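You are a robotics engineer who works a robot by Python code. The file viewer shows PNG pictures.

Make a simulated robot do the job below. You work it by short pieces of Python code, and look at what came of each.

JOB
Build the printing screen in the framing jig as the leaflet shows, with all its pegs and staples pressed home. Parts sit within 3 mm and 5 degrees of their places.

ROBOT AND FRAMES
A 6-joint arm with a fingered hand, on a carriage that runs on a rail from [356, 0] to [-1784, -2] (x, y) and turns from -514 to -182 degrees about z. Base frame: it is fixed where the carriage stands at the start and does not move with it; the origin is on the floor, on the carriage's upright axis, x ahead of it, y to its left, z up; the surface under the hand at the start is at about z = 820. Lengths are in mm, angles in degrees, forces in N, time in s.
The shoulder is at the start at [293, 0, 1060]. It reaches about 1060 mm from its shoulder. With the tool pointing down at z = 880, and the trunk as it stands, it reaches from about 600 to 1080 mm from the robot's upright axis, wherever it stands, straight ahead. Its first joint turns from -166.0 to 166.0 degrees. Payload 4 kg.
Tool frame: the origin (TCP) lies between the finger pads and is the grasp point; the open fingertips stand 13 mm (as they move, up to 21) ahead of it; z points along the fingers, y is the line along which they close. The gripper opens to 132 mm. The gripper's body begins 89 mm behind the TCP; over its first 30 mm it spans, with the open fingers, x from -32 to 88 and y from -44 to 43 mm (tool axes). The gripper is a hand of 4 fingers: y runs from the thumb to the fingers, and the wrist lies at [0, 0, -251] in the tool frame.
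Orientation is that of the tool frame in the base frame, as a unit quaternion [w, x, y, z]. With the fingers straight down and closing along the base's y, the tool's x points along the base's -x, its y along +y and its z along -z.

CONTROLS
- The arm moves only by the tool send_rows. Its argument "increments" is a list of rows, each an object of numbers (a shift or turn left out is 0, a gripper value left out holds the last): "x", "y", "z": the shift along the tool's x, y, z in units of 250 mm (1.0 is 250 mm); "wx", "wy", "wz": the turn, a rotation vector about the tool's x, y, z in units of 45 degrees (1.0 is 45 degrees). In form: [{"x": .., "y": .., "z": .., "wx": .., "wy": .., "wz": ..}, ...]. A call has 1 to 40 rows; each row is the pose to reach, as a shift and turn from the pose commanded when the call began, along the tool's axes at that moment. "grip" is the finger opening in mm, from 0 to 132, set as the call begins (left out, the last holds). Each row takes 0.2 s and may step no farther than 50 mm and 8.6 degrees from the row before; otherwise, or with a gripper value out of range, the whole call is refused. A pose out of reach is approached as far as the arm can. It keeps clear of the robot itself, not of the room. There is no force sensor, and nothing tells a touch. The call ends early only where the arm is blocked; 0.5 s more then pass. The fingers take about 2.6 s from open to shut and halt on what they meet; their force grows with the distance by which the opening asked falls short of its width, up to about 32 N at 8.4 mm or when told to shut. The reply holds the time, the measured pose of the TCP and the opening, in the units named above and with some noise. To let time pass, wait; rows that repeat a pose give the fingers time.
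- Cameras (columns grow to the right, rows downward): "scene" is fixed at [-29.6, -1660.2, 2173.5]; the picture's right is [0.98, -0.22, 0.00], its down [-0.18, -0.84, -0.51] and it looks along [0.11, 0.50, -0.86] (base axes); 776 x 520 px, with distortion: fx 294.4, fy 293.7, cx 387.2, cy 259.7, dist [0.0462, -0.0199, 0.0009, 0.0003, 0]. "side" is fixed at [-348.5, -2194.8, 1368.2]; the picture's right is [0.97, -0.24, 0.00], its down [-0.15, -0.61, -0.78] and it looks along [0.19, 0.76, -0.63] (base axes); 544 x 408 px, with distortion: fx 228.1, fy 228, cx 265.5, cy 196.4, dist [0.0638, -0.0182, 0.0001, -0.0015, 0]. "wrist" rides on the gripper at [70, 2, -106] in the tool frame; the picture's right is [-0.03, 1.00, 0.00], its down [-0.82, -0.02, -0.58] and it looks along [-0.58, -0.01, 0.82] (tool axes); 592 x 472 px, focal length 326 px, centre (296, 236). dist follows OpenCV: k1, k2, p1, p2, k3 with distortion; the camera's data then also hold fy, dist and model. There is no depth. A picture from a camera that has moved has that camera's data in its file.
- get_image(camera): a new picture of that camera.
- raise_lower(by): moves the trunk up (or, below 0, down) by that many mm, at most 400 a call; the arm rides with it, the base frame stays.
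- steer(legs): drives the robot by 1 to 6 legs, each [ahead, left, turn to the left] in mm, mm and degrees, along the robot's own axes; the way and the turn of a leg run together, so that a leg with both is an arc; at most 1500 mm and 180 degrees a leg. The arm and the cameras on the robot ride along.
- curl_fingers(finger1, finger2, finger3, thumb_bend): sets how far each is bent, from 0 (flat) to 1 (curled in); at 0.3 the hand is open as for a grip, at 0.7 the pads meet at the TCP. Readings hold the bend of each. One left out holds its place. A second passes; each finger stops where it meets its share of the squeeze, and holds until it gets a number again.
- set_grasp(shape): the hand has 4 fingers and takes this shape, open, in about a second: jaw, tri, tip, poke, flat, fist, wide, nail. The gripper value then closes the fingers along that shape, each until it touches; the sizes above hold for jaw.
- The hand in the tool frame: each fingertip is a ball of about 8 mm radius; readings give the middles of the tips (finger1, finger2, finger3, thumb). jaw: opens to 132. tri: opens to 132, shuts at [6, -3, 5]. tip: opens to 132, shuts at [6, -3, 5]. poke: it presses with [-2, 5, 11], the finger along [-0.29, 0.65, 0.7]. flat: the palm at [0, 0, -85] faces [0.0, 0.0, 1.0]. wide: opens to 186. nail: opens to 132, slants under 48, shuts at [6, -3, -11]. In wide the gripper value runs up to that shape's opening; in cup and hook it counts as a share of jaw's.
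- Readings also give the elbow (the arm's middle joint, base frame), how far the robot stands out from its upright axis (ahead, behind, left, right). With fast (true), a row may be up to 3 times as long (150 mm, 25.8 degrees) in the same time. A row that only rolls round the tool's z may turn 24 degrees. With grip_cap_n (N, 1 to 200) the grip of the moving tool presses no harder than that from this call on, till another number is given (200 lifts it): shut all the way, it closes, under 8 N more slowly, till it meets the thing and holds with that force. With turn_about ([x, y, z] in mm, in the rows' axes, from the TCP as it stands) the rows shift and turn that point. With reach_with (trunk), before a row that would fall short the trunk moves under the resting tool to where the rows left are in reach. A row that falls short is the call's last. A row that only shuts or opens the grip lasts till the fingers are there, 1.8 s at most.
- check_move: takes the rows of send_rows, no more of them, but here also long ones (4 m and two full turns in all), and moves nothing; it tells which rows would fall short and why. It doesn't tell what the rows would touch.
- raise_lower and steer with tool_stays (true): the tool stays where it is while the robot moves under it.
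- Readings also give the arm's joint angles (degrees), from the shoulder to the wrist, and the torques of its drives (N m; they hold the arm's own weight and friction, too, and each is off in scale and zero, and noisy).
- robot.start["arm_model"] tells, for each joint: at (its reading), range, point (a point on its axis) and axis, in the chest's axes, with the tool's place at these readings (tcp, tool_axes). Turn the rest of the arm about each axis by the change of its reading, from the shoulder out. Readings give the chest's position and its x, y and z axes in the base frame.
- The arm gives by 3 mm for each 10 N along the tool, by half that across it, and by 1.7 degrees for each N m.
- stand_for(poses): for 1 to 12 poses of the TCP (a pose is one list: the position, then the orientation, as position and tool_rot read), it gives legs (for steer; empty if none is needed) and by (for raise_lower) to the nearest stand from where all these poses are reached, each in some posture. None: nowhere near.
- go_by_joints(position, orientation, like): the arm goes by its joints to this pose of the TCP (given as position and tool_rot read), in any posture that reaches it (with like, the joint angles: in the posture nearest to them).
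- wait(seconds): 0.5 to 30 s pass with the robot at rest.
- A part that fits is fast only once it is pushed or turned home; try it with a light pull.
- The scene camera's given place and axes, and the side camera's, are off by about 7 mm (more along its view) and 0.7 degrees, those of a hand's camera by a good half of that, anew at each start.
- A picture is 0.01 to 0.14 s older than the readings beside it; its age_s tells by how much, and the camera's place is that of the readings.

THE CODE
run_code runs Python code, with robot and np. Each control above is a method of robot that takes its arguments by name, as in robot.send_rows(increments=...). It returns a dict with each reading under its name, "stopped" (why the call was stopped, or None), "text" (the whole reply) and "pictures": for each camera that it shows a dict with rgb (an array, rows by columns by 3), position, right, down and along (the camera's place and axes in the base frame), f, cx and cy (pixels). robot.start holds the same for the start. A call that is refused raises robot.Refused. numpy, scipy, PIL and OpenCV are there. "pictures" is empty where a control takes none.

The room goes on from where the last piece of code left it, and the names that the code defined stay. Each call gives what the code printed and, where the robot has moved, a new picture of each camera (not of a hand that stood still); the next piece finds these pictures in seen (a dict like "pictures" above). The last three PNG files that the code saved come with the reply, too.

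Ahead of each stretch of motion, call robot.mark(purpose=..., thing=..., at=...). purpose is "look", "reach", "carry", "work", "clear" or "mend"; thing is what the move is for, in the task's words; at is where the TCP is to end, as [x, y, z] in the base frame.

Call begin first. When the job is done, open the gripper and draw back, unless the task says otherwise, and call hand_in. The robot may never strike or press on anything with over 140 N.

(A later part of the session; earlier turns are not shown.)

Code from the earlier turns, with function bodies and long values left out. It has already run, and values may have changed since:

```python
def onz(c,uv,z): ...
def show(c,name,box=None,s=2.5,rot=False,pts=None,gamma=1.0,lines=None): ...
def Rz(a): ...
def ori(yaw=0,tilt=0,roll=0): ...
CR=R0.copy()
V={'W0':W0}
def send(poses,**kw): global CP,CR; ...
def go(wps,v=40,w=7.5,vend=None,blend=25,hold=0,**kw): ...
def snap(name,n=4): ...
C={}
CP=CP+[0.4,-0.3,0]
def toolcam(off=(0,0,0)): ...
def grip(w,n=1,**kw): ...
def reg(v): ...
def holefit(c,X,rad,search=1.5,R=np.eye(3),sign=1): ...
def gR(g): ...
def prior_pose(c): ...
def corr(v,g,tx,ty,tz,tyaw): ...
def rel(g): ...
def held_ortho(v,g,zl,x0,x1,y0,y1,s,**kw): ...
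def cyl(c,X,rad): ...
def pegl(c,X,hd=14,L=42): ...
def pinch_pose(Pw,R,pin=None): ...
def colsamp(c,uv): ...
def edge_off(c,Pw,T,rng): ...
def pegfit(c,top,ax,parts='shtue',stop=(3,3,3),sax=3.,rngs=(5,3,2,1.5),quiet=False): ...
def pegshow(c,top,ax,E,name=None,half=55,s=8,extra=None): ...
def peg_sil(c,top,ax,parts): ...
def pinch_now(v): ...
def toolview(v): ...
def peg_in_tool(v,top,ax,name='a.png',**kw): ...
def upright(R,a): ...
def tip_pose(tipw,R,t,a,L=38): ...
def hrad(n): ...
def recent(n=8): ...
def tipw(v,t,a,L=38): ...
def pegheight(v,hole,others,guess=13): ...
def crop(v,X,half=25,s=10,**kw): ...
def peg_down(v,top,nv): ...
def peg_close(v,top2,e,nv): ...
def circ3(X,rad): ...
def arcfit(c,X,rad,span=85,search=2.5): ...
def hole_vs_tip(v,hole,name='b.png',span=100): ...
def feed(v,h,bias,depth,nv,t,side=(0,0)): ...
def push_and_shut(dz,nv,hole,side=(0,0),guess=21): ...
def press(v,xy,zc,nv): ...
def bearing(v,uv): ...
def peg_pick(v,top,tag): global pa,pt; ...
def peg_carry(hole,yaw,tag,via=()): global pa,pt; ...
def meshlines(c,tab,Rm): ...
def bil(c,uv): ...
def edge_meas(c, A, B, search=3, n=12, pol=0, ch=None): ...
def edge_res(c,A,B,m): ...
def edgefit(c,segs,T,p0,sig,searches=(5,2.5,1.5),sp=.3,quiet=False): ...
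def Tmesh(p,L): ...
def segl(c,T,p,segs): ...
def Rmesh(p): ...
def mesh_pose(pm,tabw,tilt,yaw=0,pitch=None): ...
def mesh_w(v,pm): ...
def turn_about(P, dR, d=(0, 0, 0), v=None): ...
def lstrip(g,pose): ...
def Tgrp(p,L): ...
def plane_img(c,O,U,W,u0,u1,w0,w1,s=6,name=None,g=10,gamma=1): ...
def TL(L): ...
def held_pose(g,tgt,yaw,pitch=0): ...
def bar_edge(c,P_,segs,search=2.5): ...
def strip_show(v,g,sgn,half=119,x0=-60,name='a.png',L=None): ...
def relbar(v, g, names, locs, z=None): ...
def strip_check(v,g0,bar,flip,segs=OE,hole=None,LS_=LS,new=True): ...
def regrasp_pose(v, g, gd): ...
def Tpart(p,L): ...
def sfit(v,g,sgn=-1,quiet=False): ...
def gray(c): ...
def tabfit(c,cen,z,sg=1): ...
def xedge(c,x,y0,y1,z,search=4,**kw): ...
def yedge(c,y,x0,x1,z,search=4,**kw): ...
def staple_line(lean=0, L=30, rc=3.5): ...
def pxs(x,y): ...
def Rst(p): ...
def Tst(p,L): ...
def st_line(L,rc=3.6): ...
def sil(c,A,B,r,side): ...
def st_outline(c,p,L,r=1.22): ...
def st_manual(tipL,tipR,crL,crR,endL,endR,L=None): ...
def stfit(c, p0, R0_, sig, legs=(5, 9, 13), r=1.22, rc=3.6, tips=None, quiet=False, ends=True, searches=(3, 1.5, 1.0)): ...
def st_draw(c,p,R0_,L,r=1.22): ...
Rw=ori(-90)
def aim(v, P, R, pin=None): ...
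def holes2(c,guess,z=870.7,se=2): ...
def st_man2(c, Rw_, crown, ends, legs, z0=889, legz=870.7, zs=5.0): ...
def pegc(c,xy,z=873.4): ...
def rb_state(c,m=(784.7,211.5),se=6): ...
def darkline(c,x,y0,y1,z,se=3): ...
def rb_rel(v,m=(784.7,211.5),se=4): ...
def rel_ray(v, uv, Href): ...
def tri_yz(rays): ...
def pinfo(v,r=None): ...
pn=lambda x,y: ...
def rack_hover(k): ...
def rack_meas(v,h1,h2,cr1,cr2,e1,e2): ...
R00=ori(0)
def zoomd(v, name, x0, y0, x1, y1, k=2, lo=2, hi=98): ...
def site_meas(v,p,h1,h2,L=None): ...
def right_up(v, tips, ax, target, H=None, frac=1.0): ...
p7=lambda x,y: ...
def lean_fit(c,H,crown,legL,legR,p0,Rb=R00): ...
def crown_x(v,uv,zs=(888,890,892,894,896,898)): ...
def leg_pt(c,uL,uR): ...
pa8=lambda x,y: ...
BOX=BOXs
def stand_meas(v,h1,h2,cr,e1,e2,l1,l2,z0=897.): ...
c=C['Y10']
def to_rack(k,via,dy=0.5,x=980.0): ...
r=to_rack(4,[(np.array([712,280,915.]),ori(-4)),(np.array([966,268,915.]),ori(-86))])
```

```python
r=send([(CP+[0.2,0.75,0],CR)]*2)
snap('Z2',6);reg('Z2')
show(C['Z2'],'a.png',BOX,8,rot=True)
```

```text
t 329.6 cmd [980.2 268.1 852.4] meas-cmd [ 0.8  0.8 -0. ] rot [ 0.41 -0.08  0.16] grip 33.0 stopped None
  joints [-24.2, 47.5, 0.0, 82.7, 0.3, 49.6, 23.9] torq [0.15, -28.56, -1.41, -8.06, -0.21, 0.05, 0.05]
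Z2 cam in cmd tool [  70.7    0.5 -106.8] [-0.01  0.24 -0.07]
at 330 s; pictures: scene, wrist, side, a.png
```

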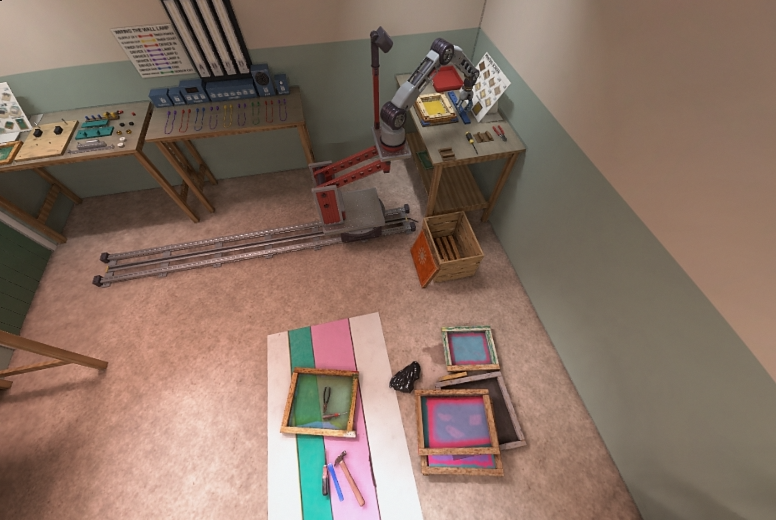

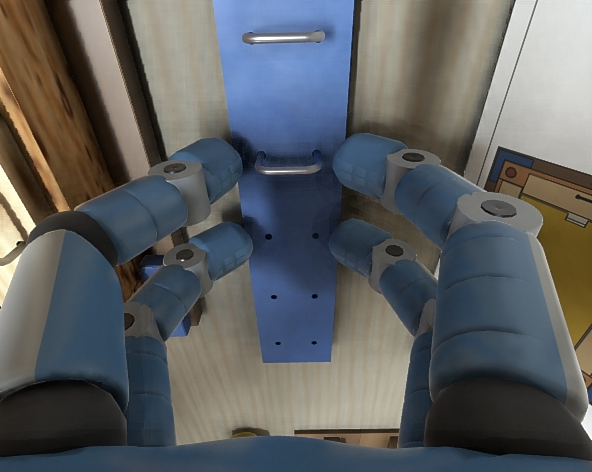

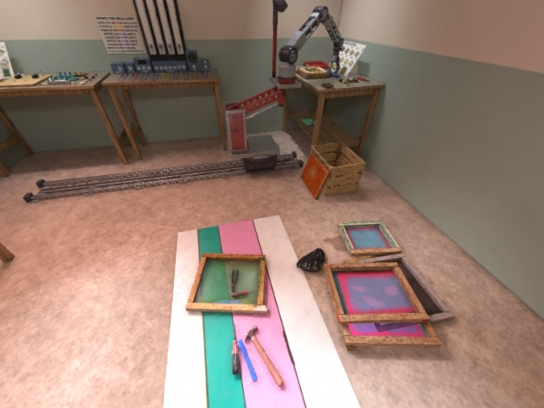

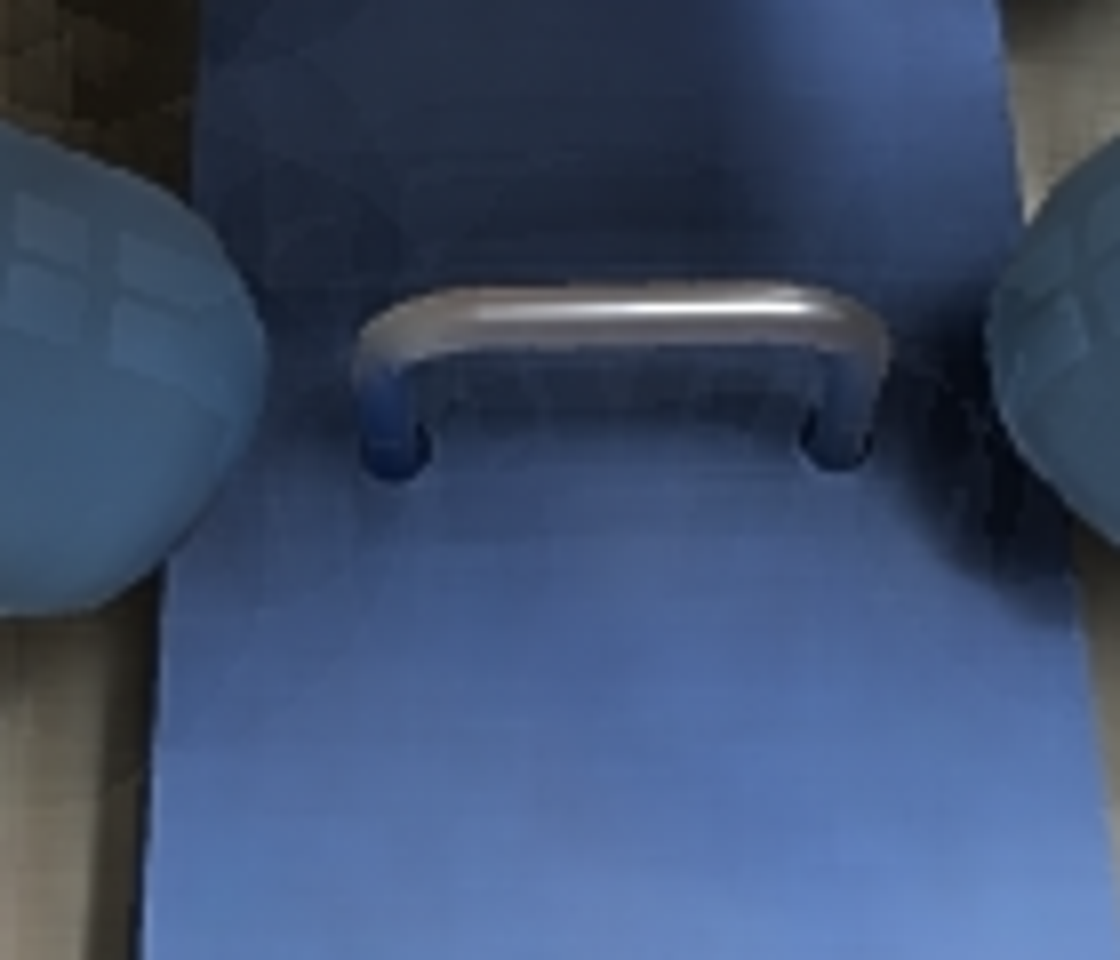

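```python
r=grip(20,3,grip_cap_n=5)
r=grip(20,1,grip_cap_n=16)
snap('Z3');reg('Z3')
show(C['Z3'],'a.png',BOX,8,rot=True)
c=C['Y8']; print([holefit(c,q,2.45,2.5)[0].round(2)[:2] for q in ([680.3,400.8,870.7],[680.3,423,870.7])], C['Y8']['tp']-V['Y8']['CP'])
```

```text
t 331.1 cmd [980.2 268.1 852.4] meas-cmd [ 0.8  0.8 -0. ] rot [ 0.41 -0.08  0.16] grip 19.7 stopped None
  joints [-24.2, 47.6, 0.0, 82.7, 0.3, 49.6, 23.9] torq [0.06, -28.74, -1.38, -8.01, -0.14, -0.01, -0.02]
  tips [[18.2, 19.2, 5.1], [-18.2, 10.9, 3.4], [-17.8, -13.6, 3.2], [17.9, -17.6, 4.6]] [0.64, 0.69, 0.68, 0.64]
t 331.8 cmd [980.2 268.1 852.4] meas-cmd [ 0.8  0.8 -0. ] rot [ 0.41 -0.08  0.16] grip 19.3 stopped None
  joints [-24.2, 47.6, 0.0, 82.7, 0.3, 49.6, 23.9] torq [-0.1, -28.8, -1.31, -8.14, -0.12, 0.01, 0.0]
  tips [[18.2, 19.2, 5.1], [-17.8, 8.7, 2.1], [-18.3, -11.3, 1.4], [17.9, -17.6, 4.6]] [0.64, 0.7, 0.69, 0.64]
Z3 cam in cmd tool [  70.7    0.6 -106.8] [-0.01  0.23 -0.07]
[array([680. , 401.3]), array([679.95, 423.6 ])] [0.39 1.67 0.41]
at 332 s; pictures: scene, wrist, side, a.png
```

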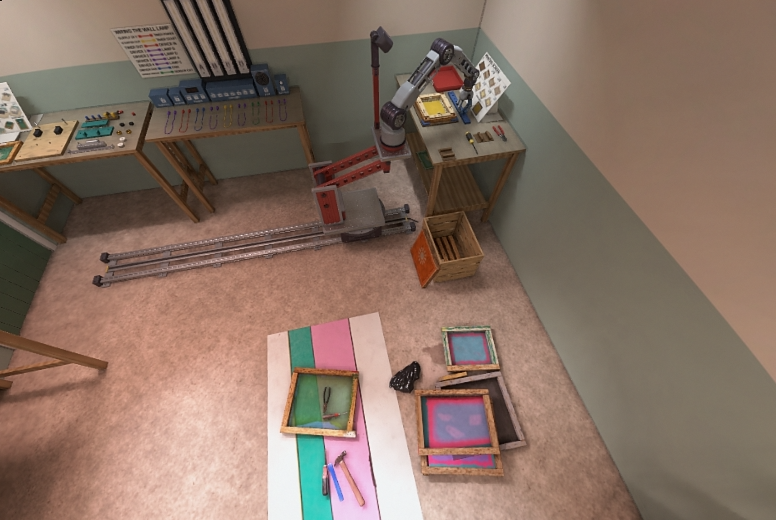

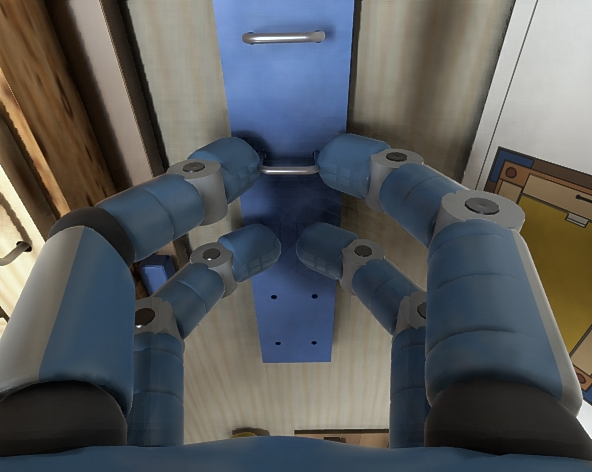

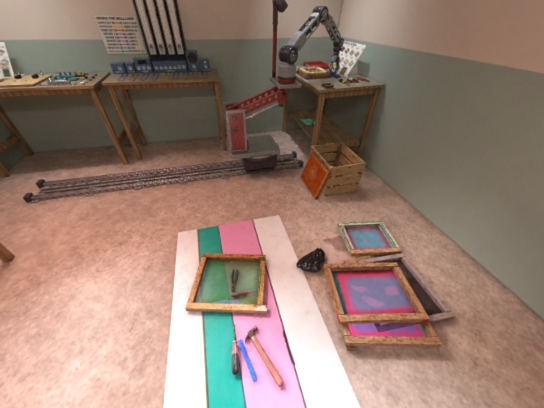

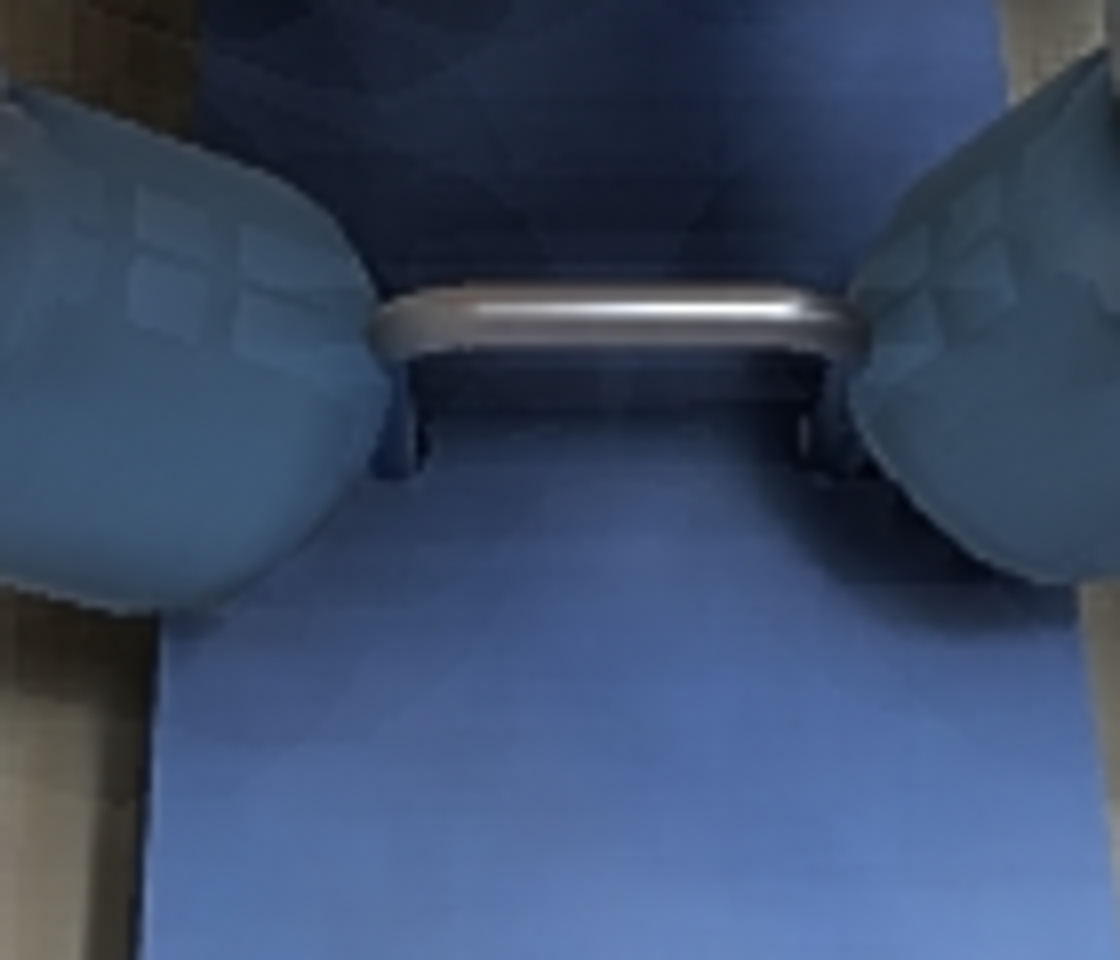

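```python
T=np.array([696.5,410.6,907.])
robot.mark(purpose='carry',thing='fourth staple',at=[696.5,410.6,895])
p0_=CP.copy()
r=go([(p0_+[0,0,14],Rw)],v=5,vend=5)
r=go([(np.r_[p0_[:2],899.],Rw),(np.array([962,277,921.]),ori(-84)),(np.array([704,407,921.]),ori(-2)),(T,R00)],v=28,w=7.5,blend=12,vend=4,hold=1)
snap('Z4',12);reg('Z4'); print(r['fingertips'])
zoomd('Z4','a.png',330,220,930,680)
```

```text
t 332.9 cmd [980.2 268.1 866.4] meas-cmd [ 0.6  0.7 -0.1] rot [0.24 0.08 0.16] grip 19.8 stopped None
  joints [-24.2, 46.4, 0.0, 82.5, 0.3, 51.0, 23.9] torq [0.31, -28.1, -1.38, -8.22, -0.12, 0.07, 0.09]
t 336.8 cmd [696.5 410.6 907. ] meas-cmd [-1.9  2.   0.3] rot [ 0.11  0.11 -0.23] grip 20.8 stopped None
  joints [-52.9, 28.5, 0.0, 109.9, 0.2, 41.6, -37.1] torq [0.64, -21.62, -0.96, -7.2, -0.12, 0.04, -0.04]
Z4 cam in cmd tool [  70.     3.8 -107.6] [0.03 0.11 0.21]
[[17.9, 20.1, 4.7], [-18.1, 15.6, 5.3], [-18.0, -17.7, 5.1], [17.9, -17.6, 4.6]]
at 337 s; pictures: scene, wrist, side, a.png
```

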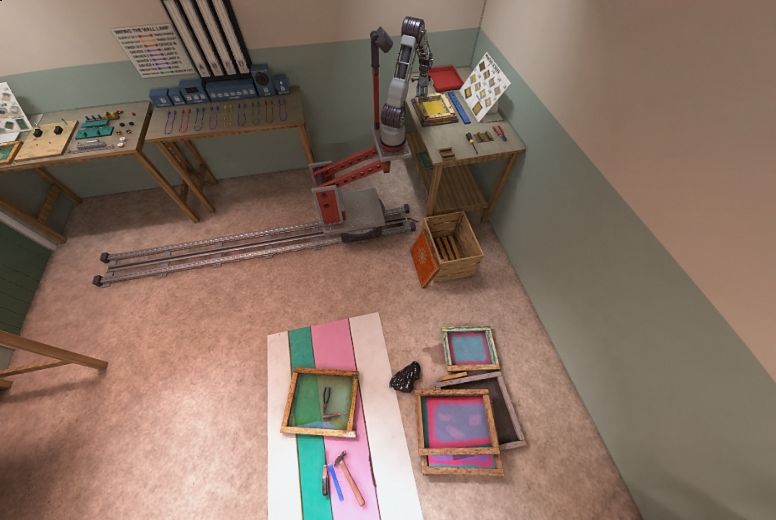

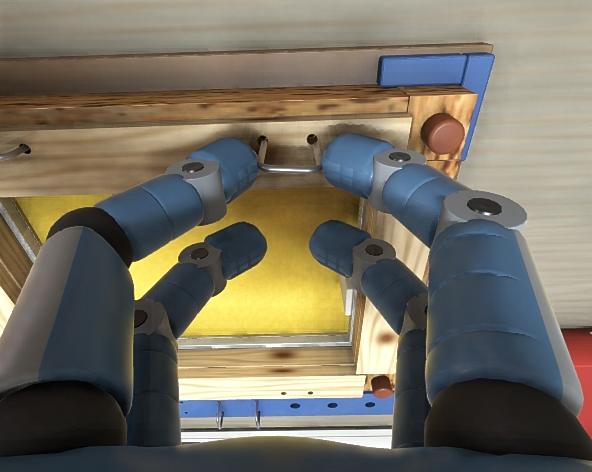

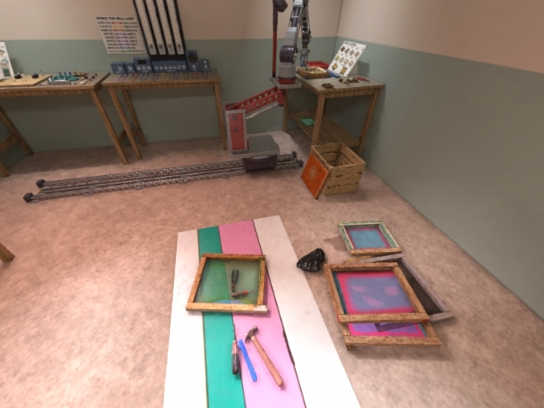

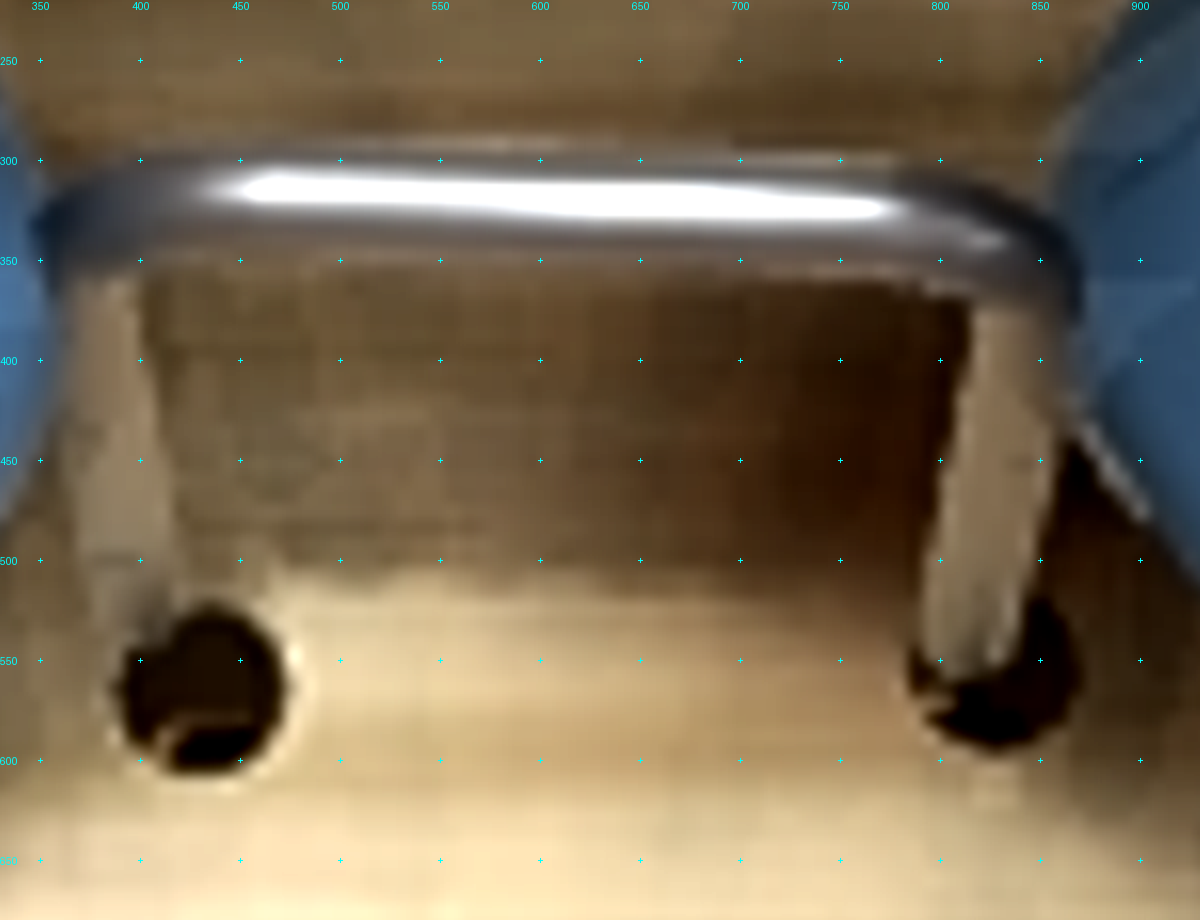

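```python
pS=st_manual((397,522),(814,537),(480,320),(760,330),(342,350),(874,368),L=29)
H,tips,cr,ax=site_meas('Z4',pS,(430,563),(826,553),29)
c=C['Z4']
print('bar hole far edge',onz(c,pxs(438,583),861.65)[:2]-[1.8,0]-H[0][:2])
show(toolview('Z4'),'a.png',BOX,8,rot=True,lines=st_outline(toolcam(),pS,29))
```

```text
staple [18.78  1.21  0.29  3.78 -2.26  0.5  27.  ] [-1.3  0.1  1.4 -0.1  0.  -0.1  1.6 -1.6  1.9  0.   0.3]
holes [array([679.  , 423.09]), array([679.14, 400.95])] [4.2 2.2]
tips [[678.77, 424.5, 878.46], [677.23, 402.55, 878.63]] crown [676.94 413.83 907.52] axis [ 0.04 -0.01 -1.  ] tips-holes [[-0.24, 1.4, 7.76], [-1.9, 1.6, 7.93]] hole sep 22.15
bar hole far edge [0.25 0.  ]
at 337 s; pictures: a.png
```

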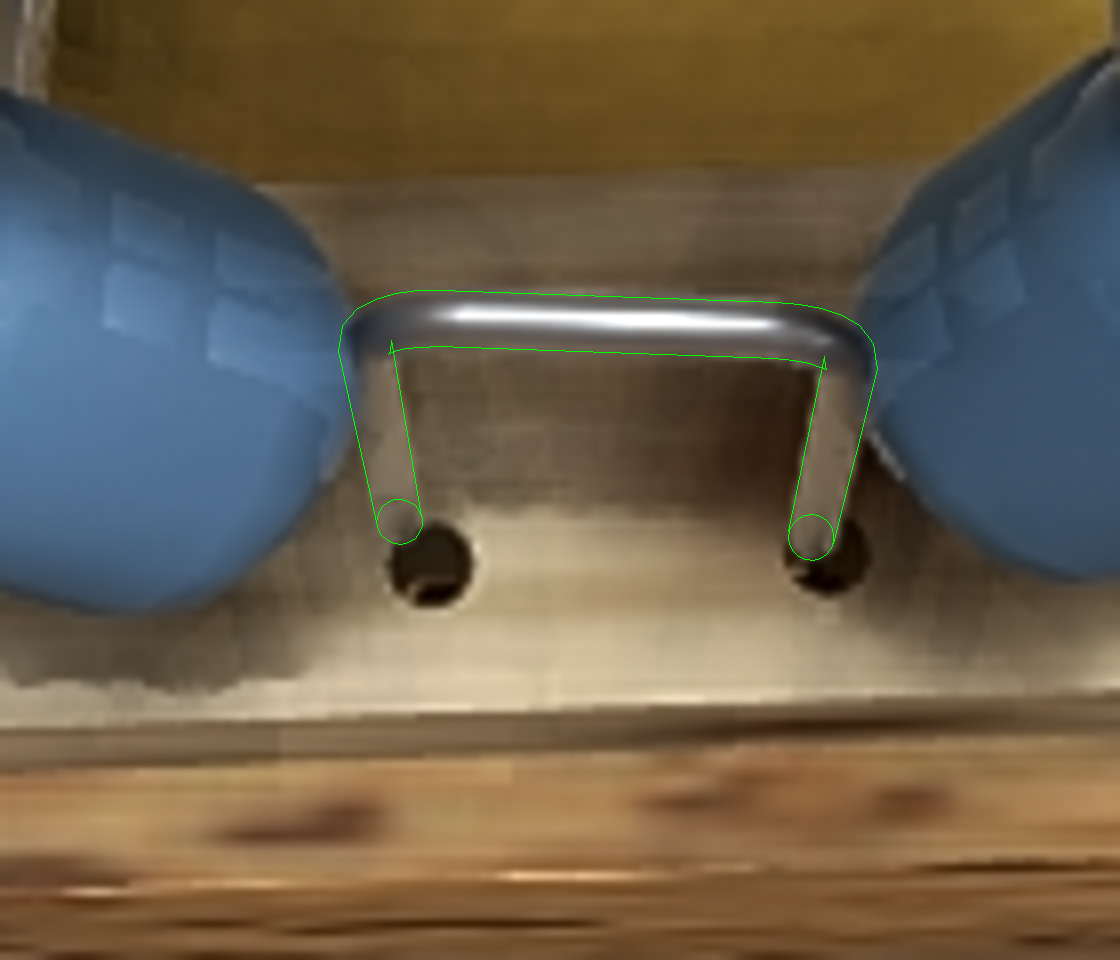

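```python
T,R_=right_up('Z4',tips,ax,H.mean(0)+[0.1,-0.1,3.0],H); print(T)
r=go([(T,R_)],v=3,w=1.5,vend=2,hold=1)
snap('Z5',12);reg('Z5'); print(r['fingertips'])
zoomd('Z5','a.png',330,220,930,680)
```

```text
turn [0.53 2.12 4.33]
[698.77 410.11 901.48]
t 338.3 cmd [698.77 410.11 901.48] meas-cmd [-1.47 -0.51  0.62] rot [0.04 0.18 0.03] grip 18.4 stopped None
  joints [-51.6, 29.5, 0.0, 109.3, 3.1, 42.5, -44.9] torq [0.01, -22.01, -1.32, -7.05, -0.14, 0.03, 0.05]
Z5 cam in cmd tool [  69.63    2.5  -107.53] [0.07 0.28 0.1 ]
[[18.4, 18.9, 5.1], [-18.6, 12.8, 4.0], [-17.4, -15.1, 3.5], [18.2, -17.1, 5.0]]
at 338 s; pictures: scene, wrist, side, a.png
```

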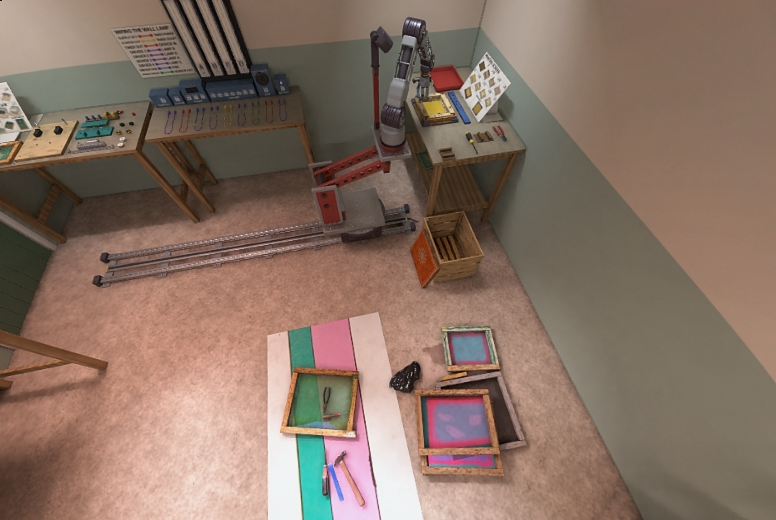

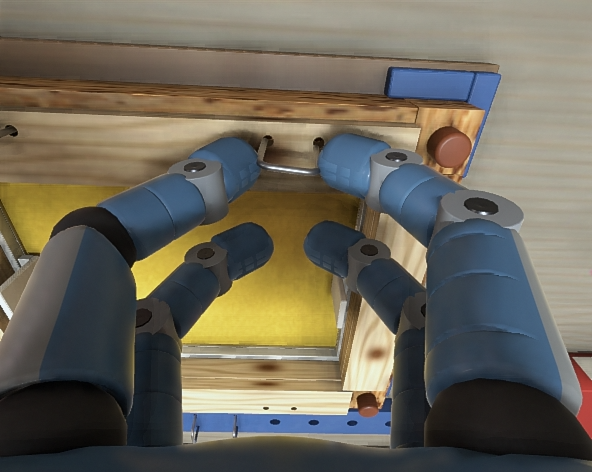

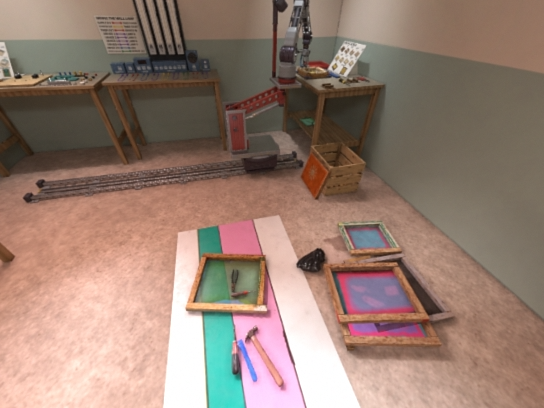

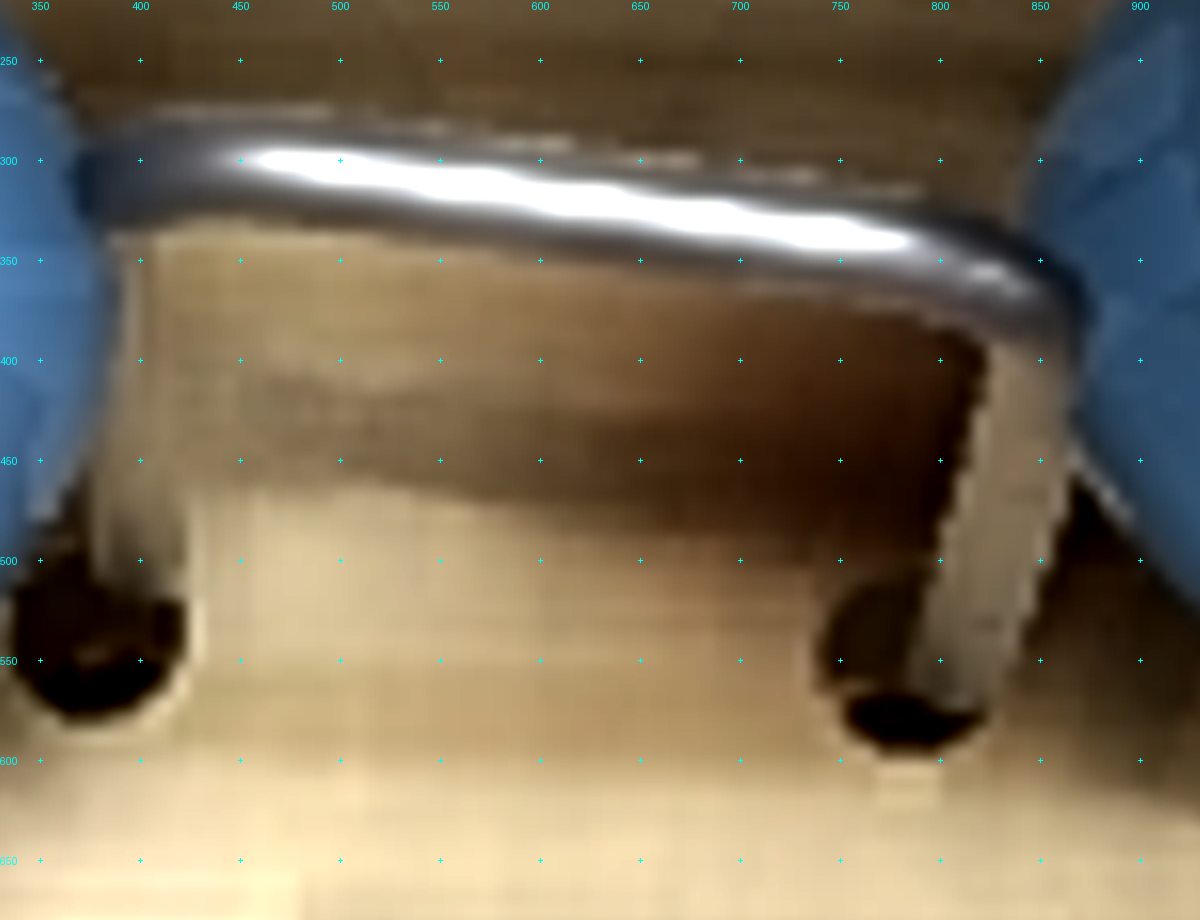

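```python
pS=st_manual((399,500),(809,551),(480,303),(760,339),(352,335),(877,385),L=29)
H,tips,cr,ax=site_meas('Z5',pS,(378,535),(783,552),29)
show(toolview('Z5'),'a.png',BOX,8,rot=True,lines=st_outline(toolcam(),pS,29))
print(C['Z5']['tp']-C['Z4']['tp'])
```

```text
staple [18.3   0.89  0.93  8.86 -2.13 -0.49 27.  ] [-0.9  0.4  0.8 -0.5  0.3 -0.4  1.6 -1.5  2.5  0.  -0.3]
holes [array([679.14, 422.11]), array([679.29, 400.01])] [3.4 2.3]
tips [[680.45, 420.87, 873.11], [678.69, 398.94, 872.85]] crown [679.69 409.56 901.98] axis [-0.    0.01 -1.  ] tips-holes [[1.31, -1.24, 2.41], [-0.6, -1.06, 2.15]] hole sep 22.10
[ 2.31 -2.53 -5.62]
at 338 s; pictures: a.png
```

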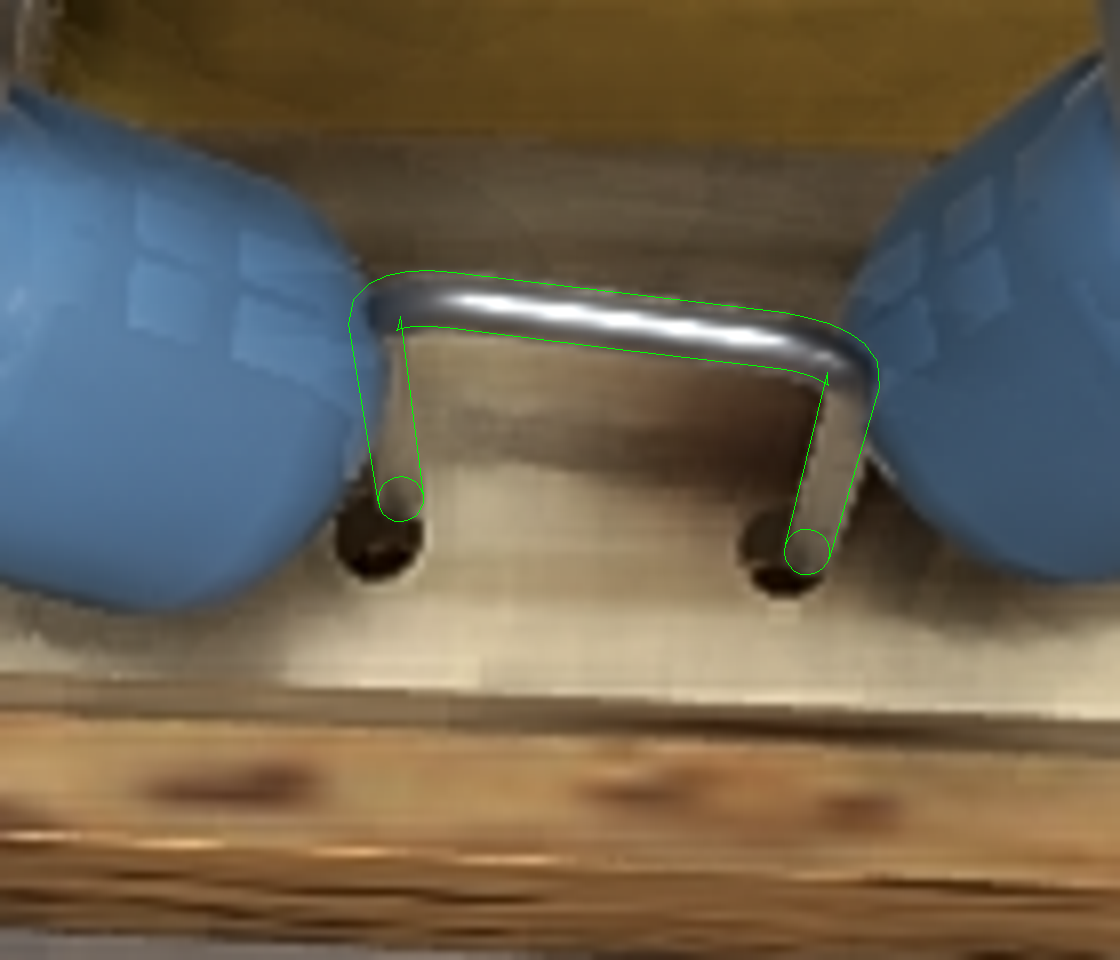

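```python
dR=Rz(6.0); m=tips.mean(0)
d=np.array([-0.3,1.0,0])
rows=[turn_about(m,dR,d+[0,0,-z],'Z5') for z in (0.5,2.2,3.9,5.2)]
r=send(rows)
snap('Z6',8);reg('Z6'); print(r['fingertips'],C['Z6']['tp']-C['Z5']['tp'])
zoomd('Z6','a.png',300,160,930,640)
```

```text
t 339.6 cmd [698.36 413.04 896.28] meas-cmd [-0.56  1.06  1.32] rot [ 0.01  0.27 -0.23] grip 18.2 stopped None
  joints [-51.9, 30.3, 0.0, 108.6, 3.0, 42.5, -50.4] torq [-0.22, -22.91, -1.22, -7.27, -0.11, 0.03, 0.02]
Z6 cam in cmd tool [  68.14    3.66 -108.07] [0.   0.36 0.18]
[[18.3, 18.1, 5.3], [-17.5, 11.0, 2.6], [-18.7, -13.3, 3.5], [18.2, -17.1, 5.0]] [ 0.6   4.43 -4.39]
at 340 s; pictures: scene, wrist, side, a.png
```

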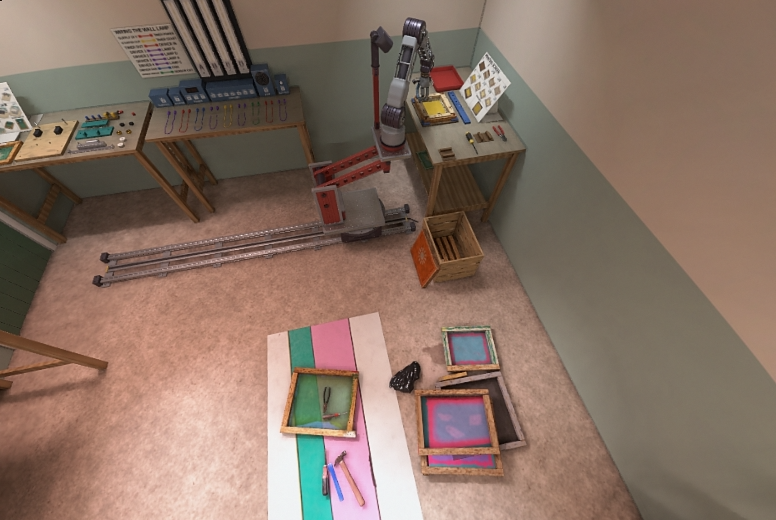

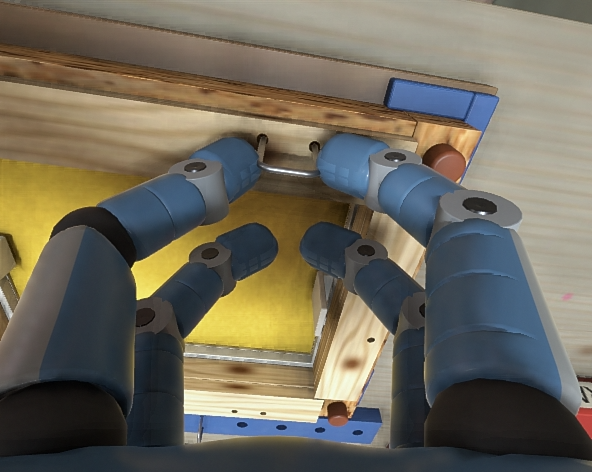

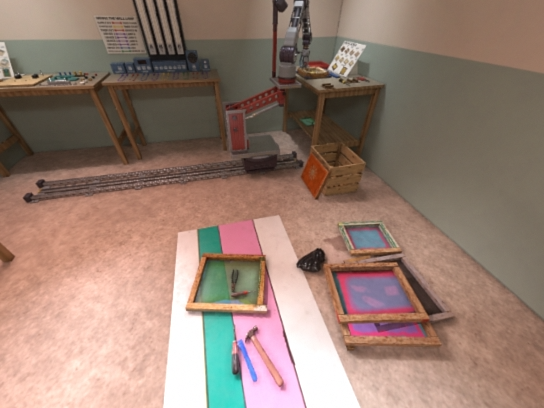

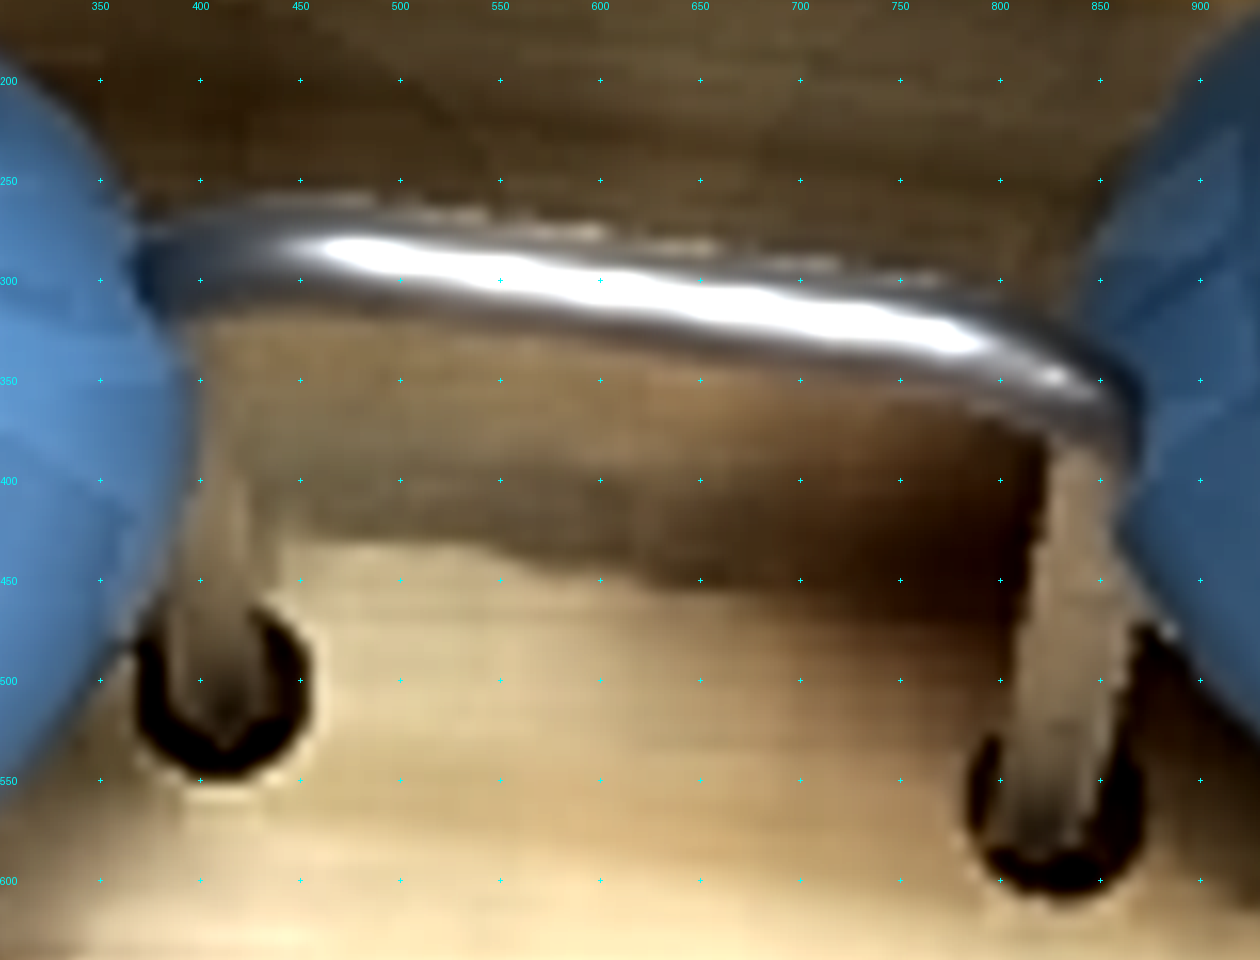

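```python
r=send([(CP+[-0.2,-0.1,-1.1],CR),(CP+[-0.3,-0.2,-2.2],CR)])
snap('Z7',8);reg('Z7'); print(r['fingertips'],C['Z7']['tp']-C['Z6']['tp'])
zoomd('Z7','a.png',300,160,930,640)
```

```text
t 340.5 cmd [698.06 412.84 894.08] meas-cmd [1.14 0.66 1.12] rot [ 0.01  0.27 -0.23] grip 18.5 stopped None
  joints [-51.8, 30.4, 0.0, 108.8, 3.0, 42.2, -50.6] torq [-0.46, -20.69, -1.39, -6.68, -0.11, -0.02, 0.06]
Z7 cam in cmd tool [  69.55    4.22 -107.72] [0.06 0.37 0.18]
[[17.5, 19.4, 5.4], [-17.9, 15.1, 4.6], [-18.3, -16.8, 5.0], [18.2, -17.1, 5.0]] [-0.03 -0.59 -2.23]
at 341 s; pictures: scene, wrist, side, a.png
```

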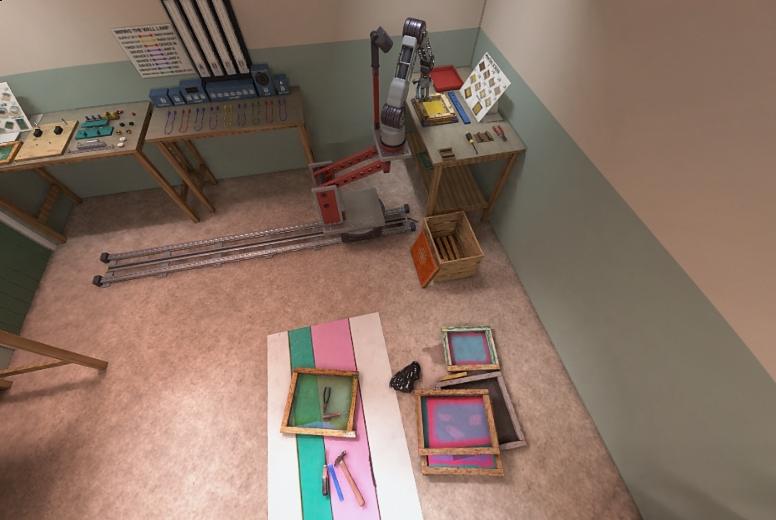

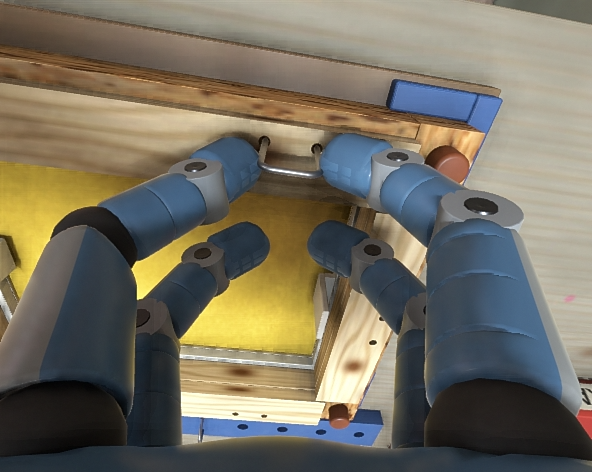

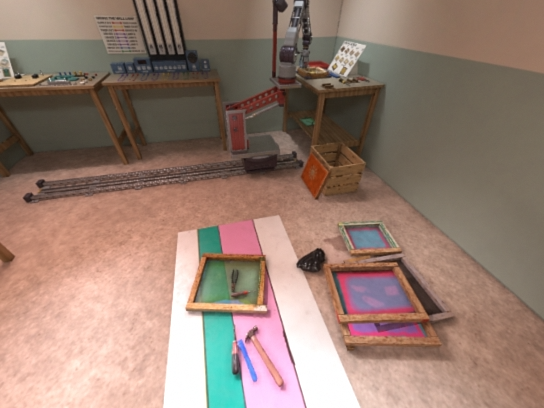

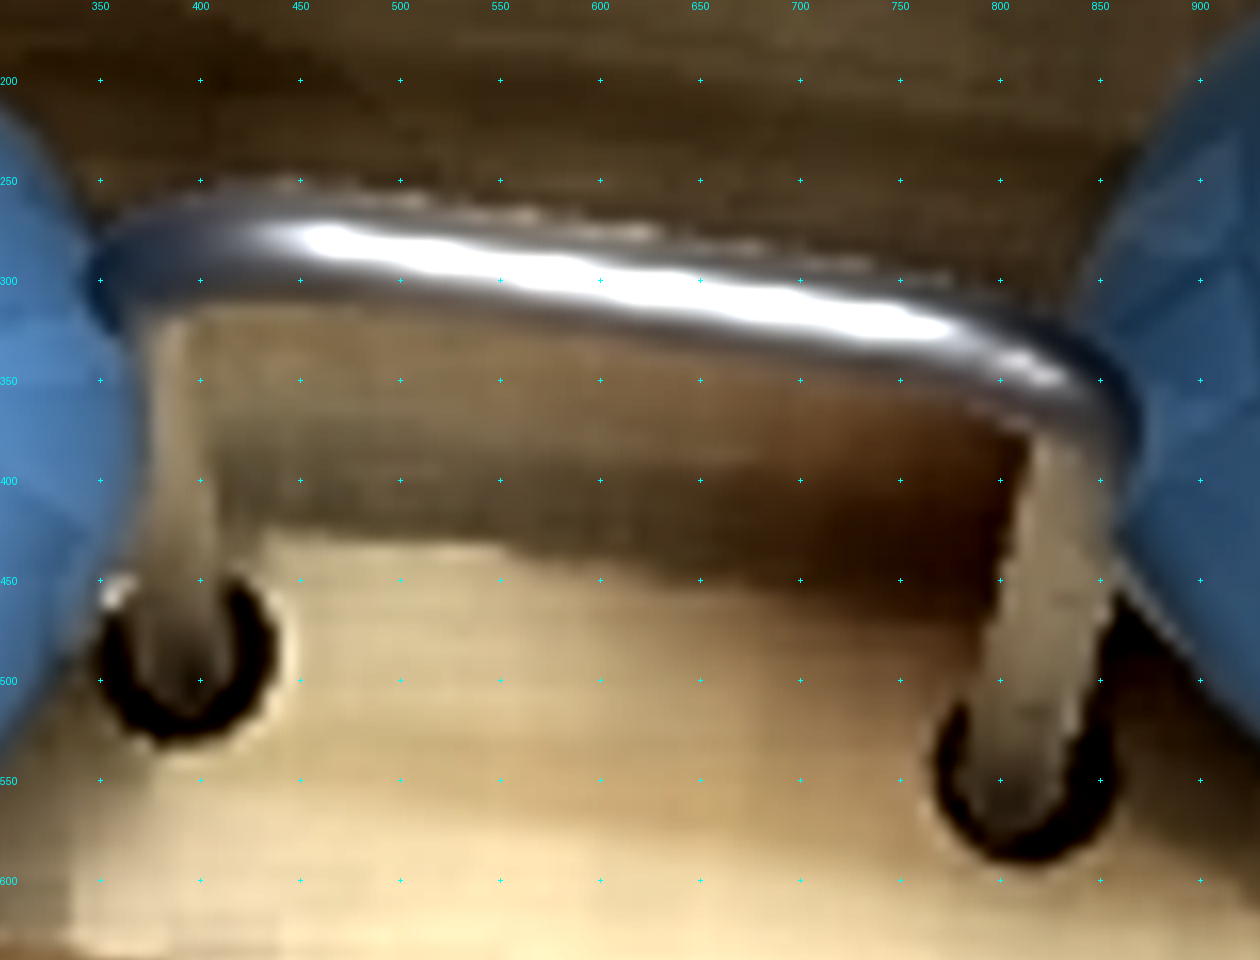

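```python
robot.mark(purpose='clear',thing='fourth staple',at=[698,411,917])
r=grip(33,1)
snap('Z8',8);reg('Z8')
zoomd('Z8','a.png',300,140,930,640)
```

```text
t 342.0 cmd [698.06 412.84 894.08] meas-cmd [0.94 0.76 1.42] rot [ 0.02  0.16 -0.23] grip 31.5 stopped None
  joints [-51.9, 30.5, 0.0, 108.8, 3.0, 42.1, -50.5] torq [0.08, -22.23, -1.06, -7.19, -0.12, 0.02, 0.0]
  tips [[17.4, 25.1, 5.6], [-17.2, 23.6, 5.2], [-17.8, -23.7, 5.9], [18.1, -25.1, 6.0]] [0.6, 0.6, 0.6, 0.6]
Z8 cam in cmd tool [  68.67    3.45 -107.66] [-0.02  0.26  0.24]
at 342 s; pictures: scene, wrist, side, a.png
```

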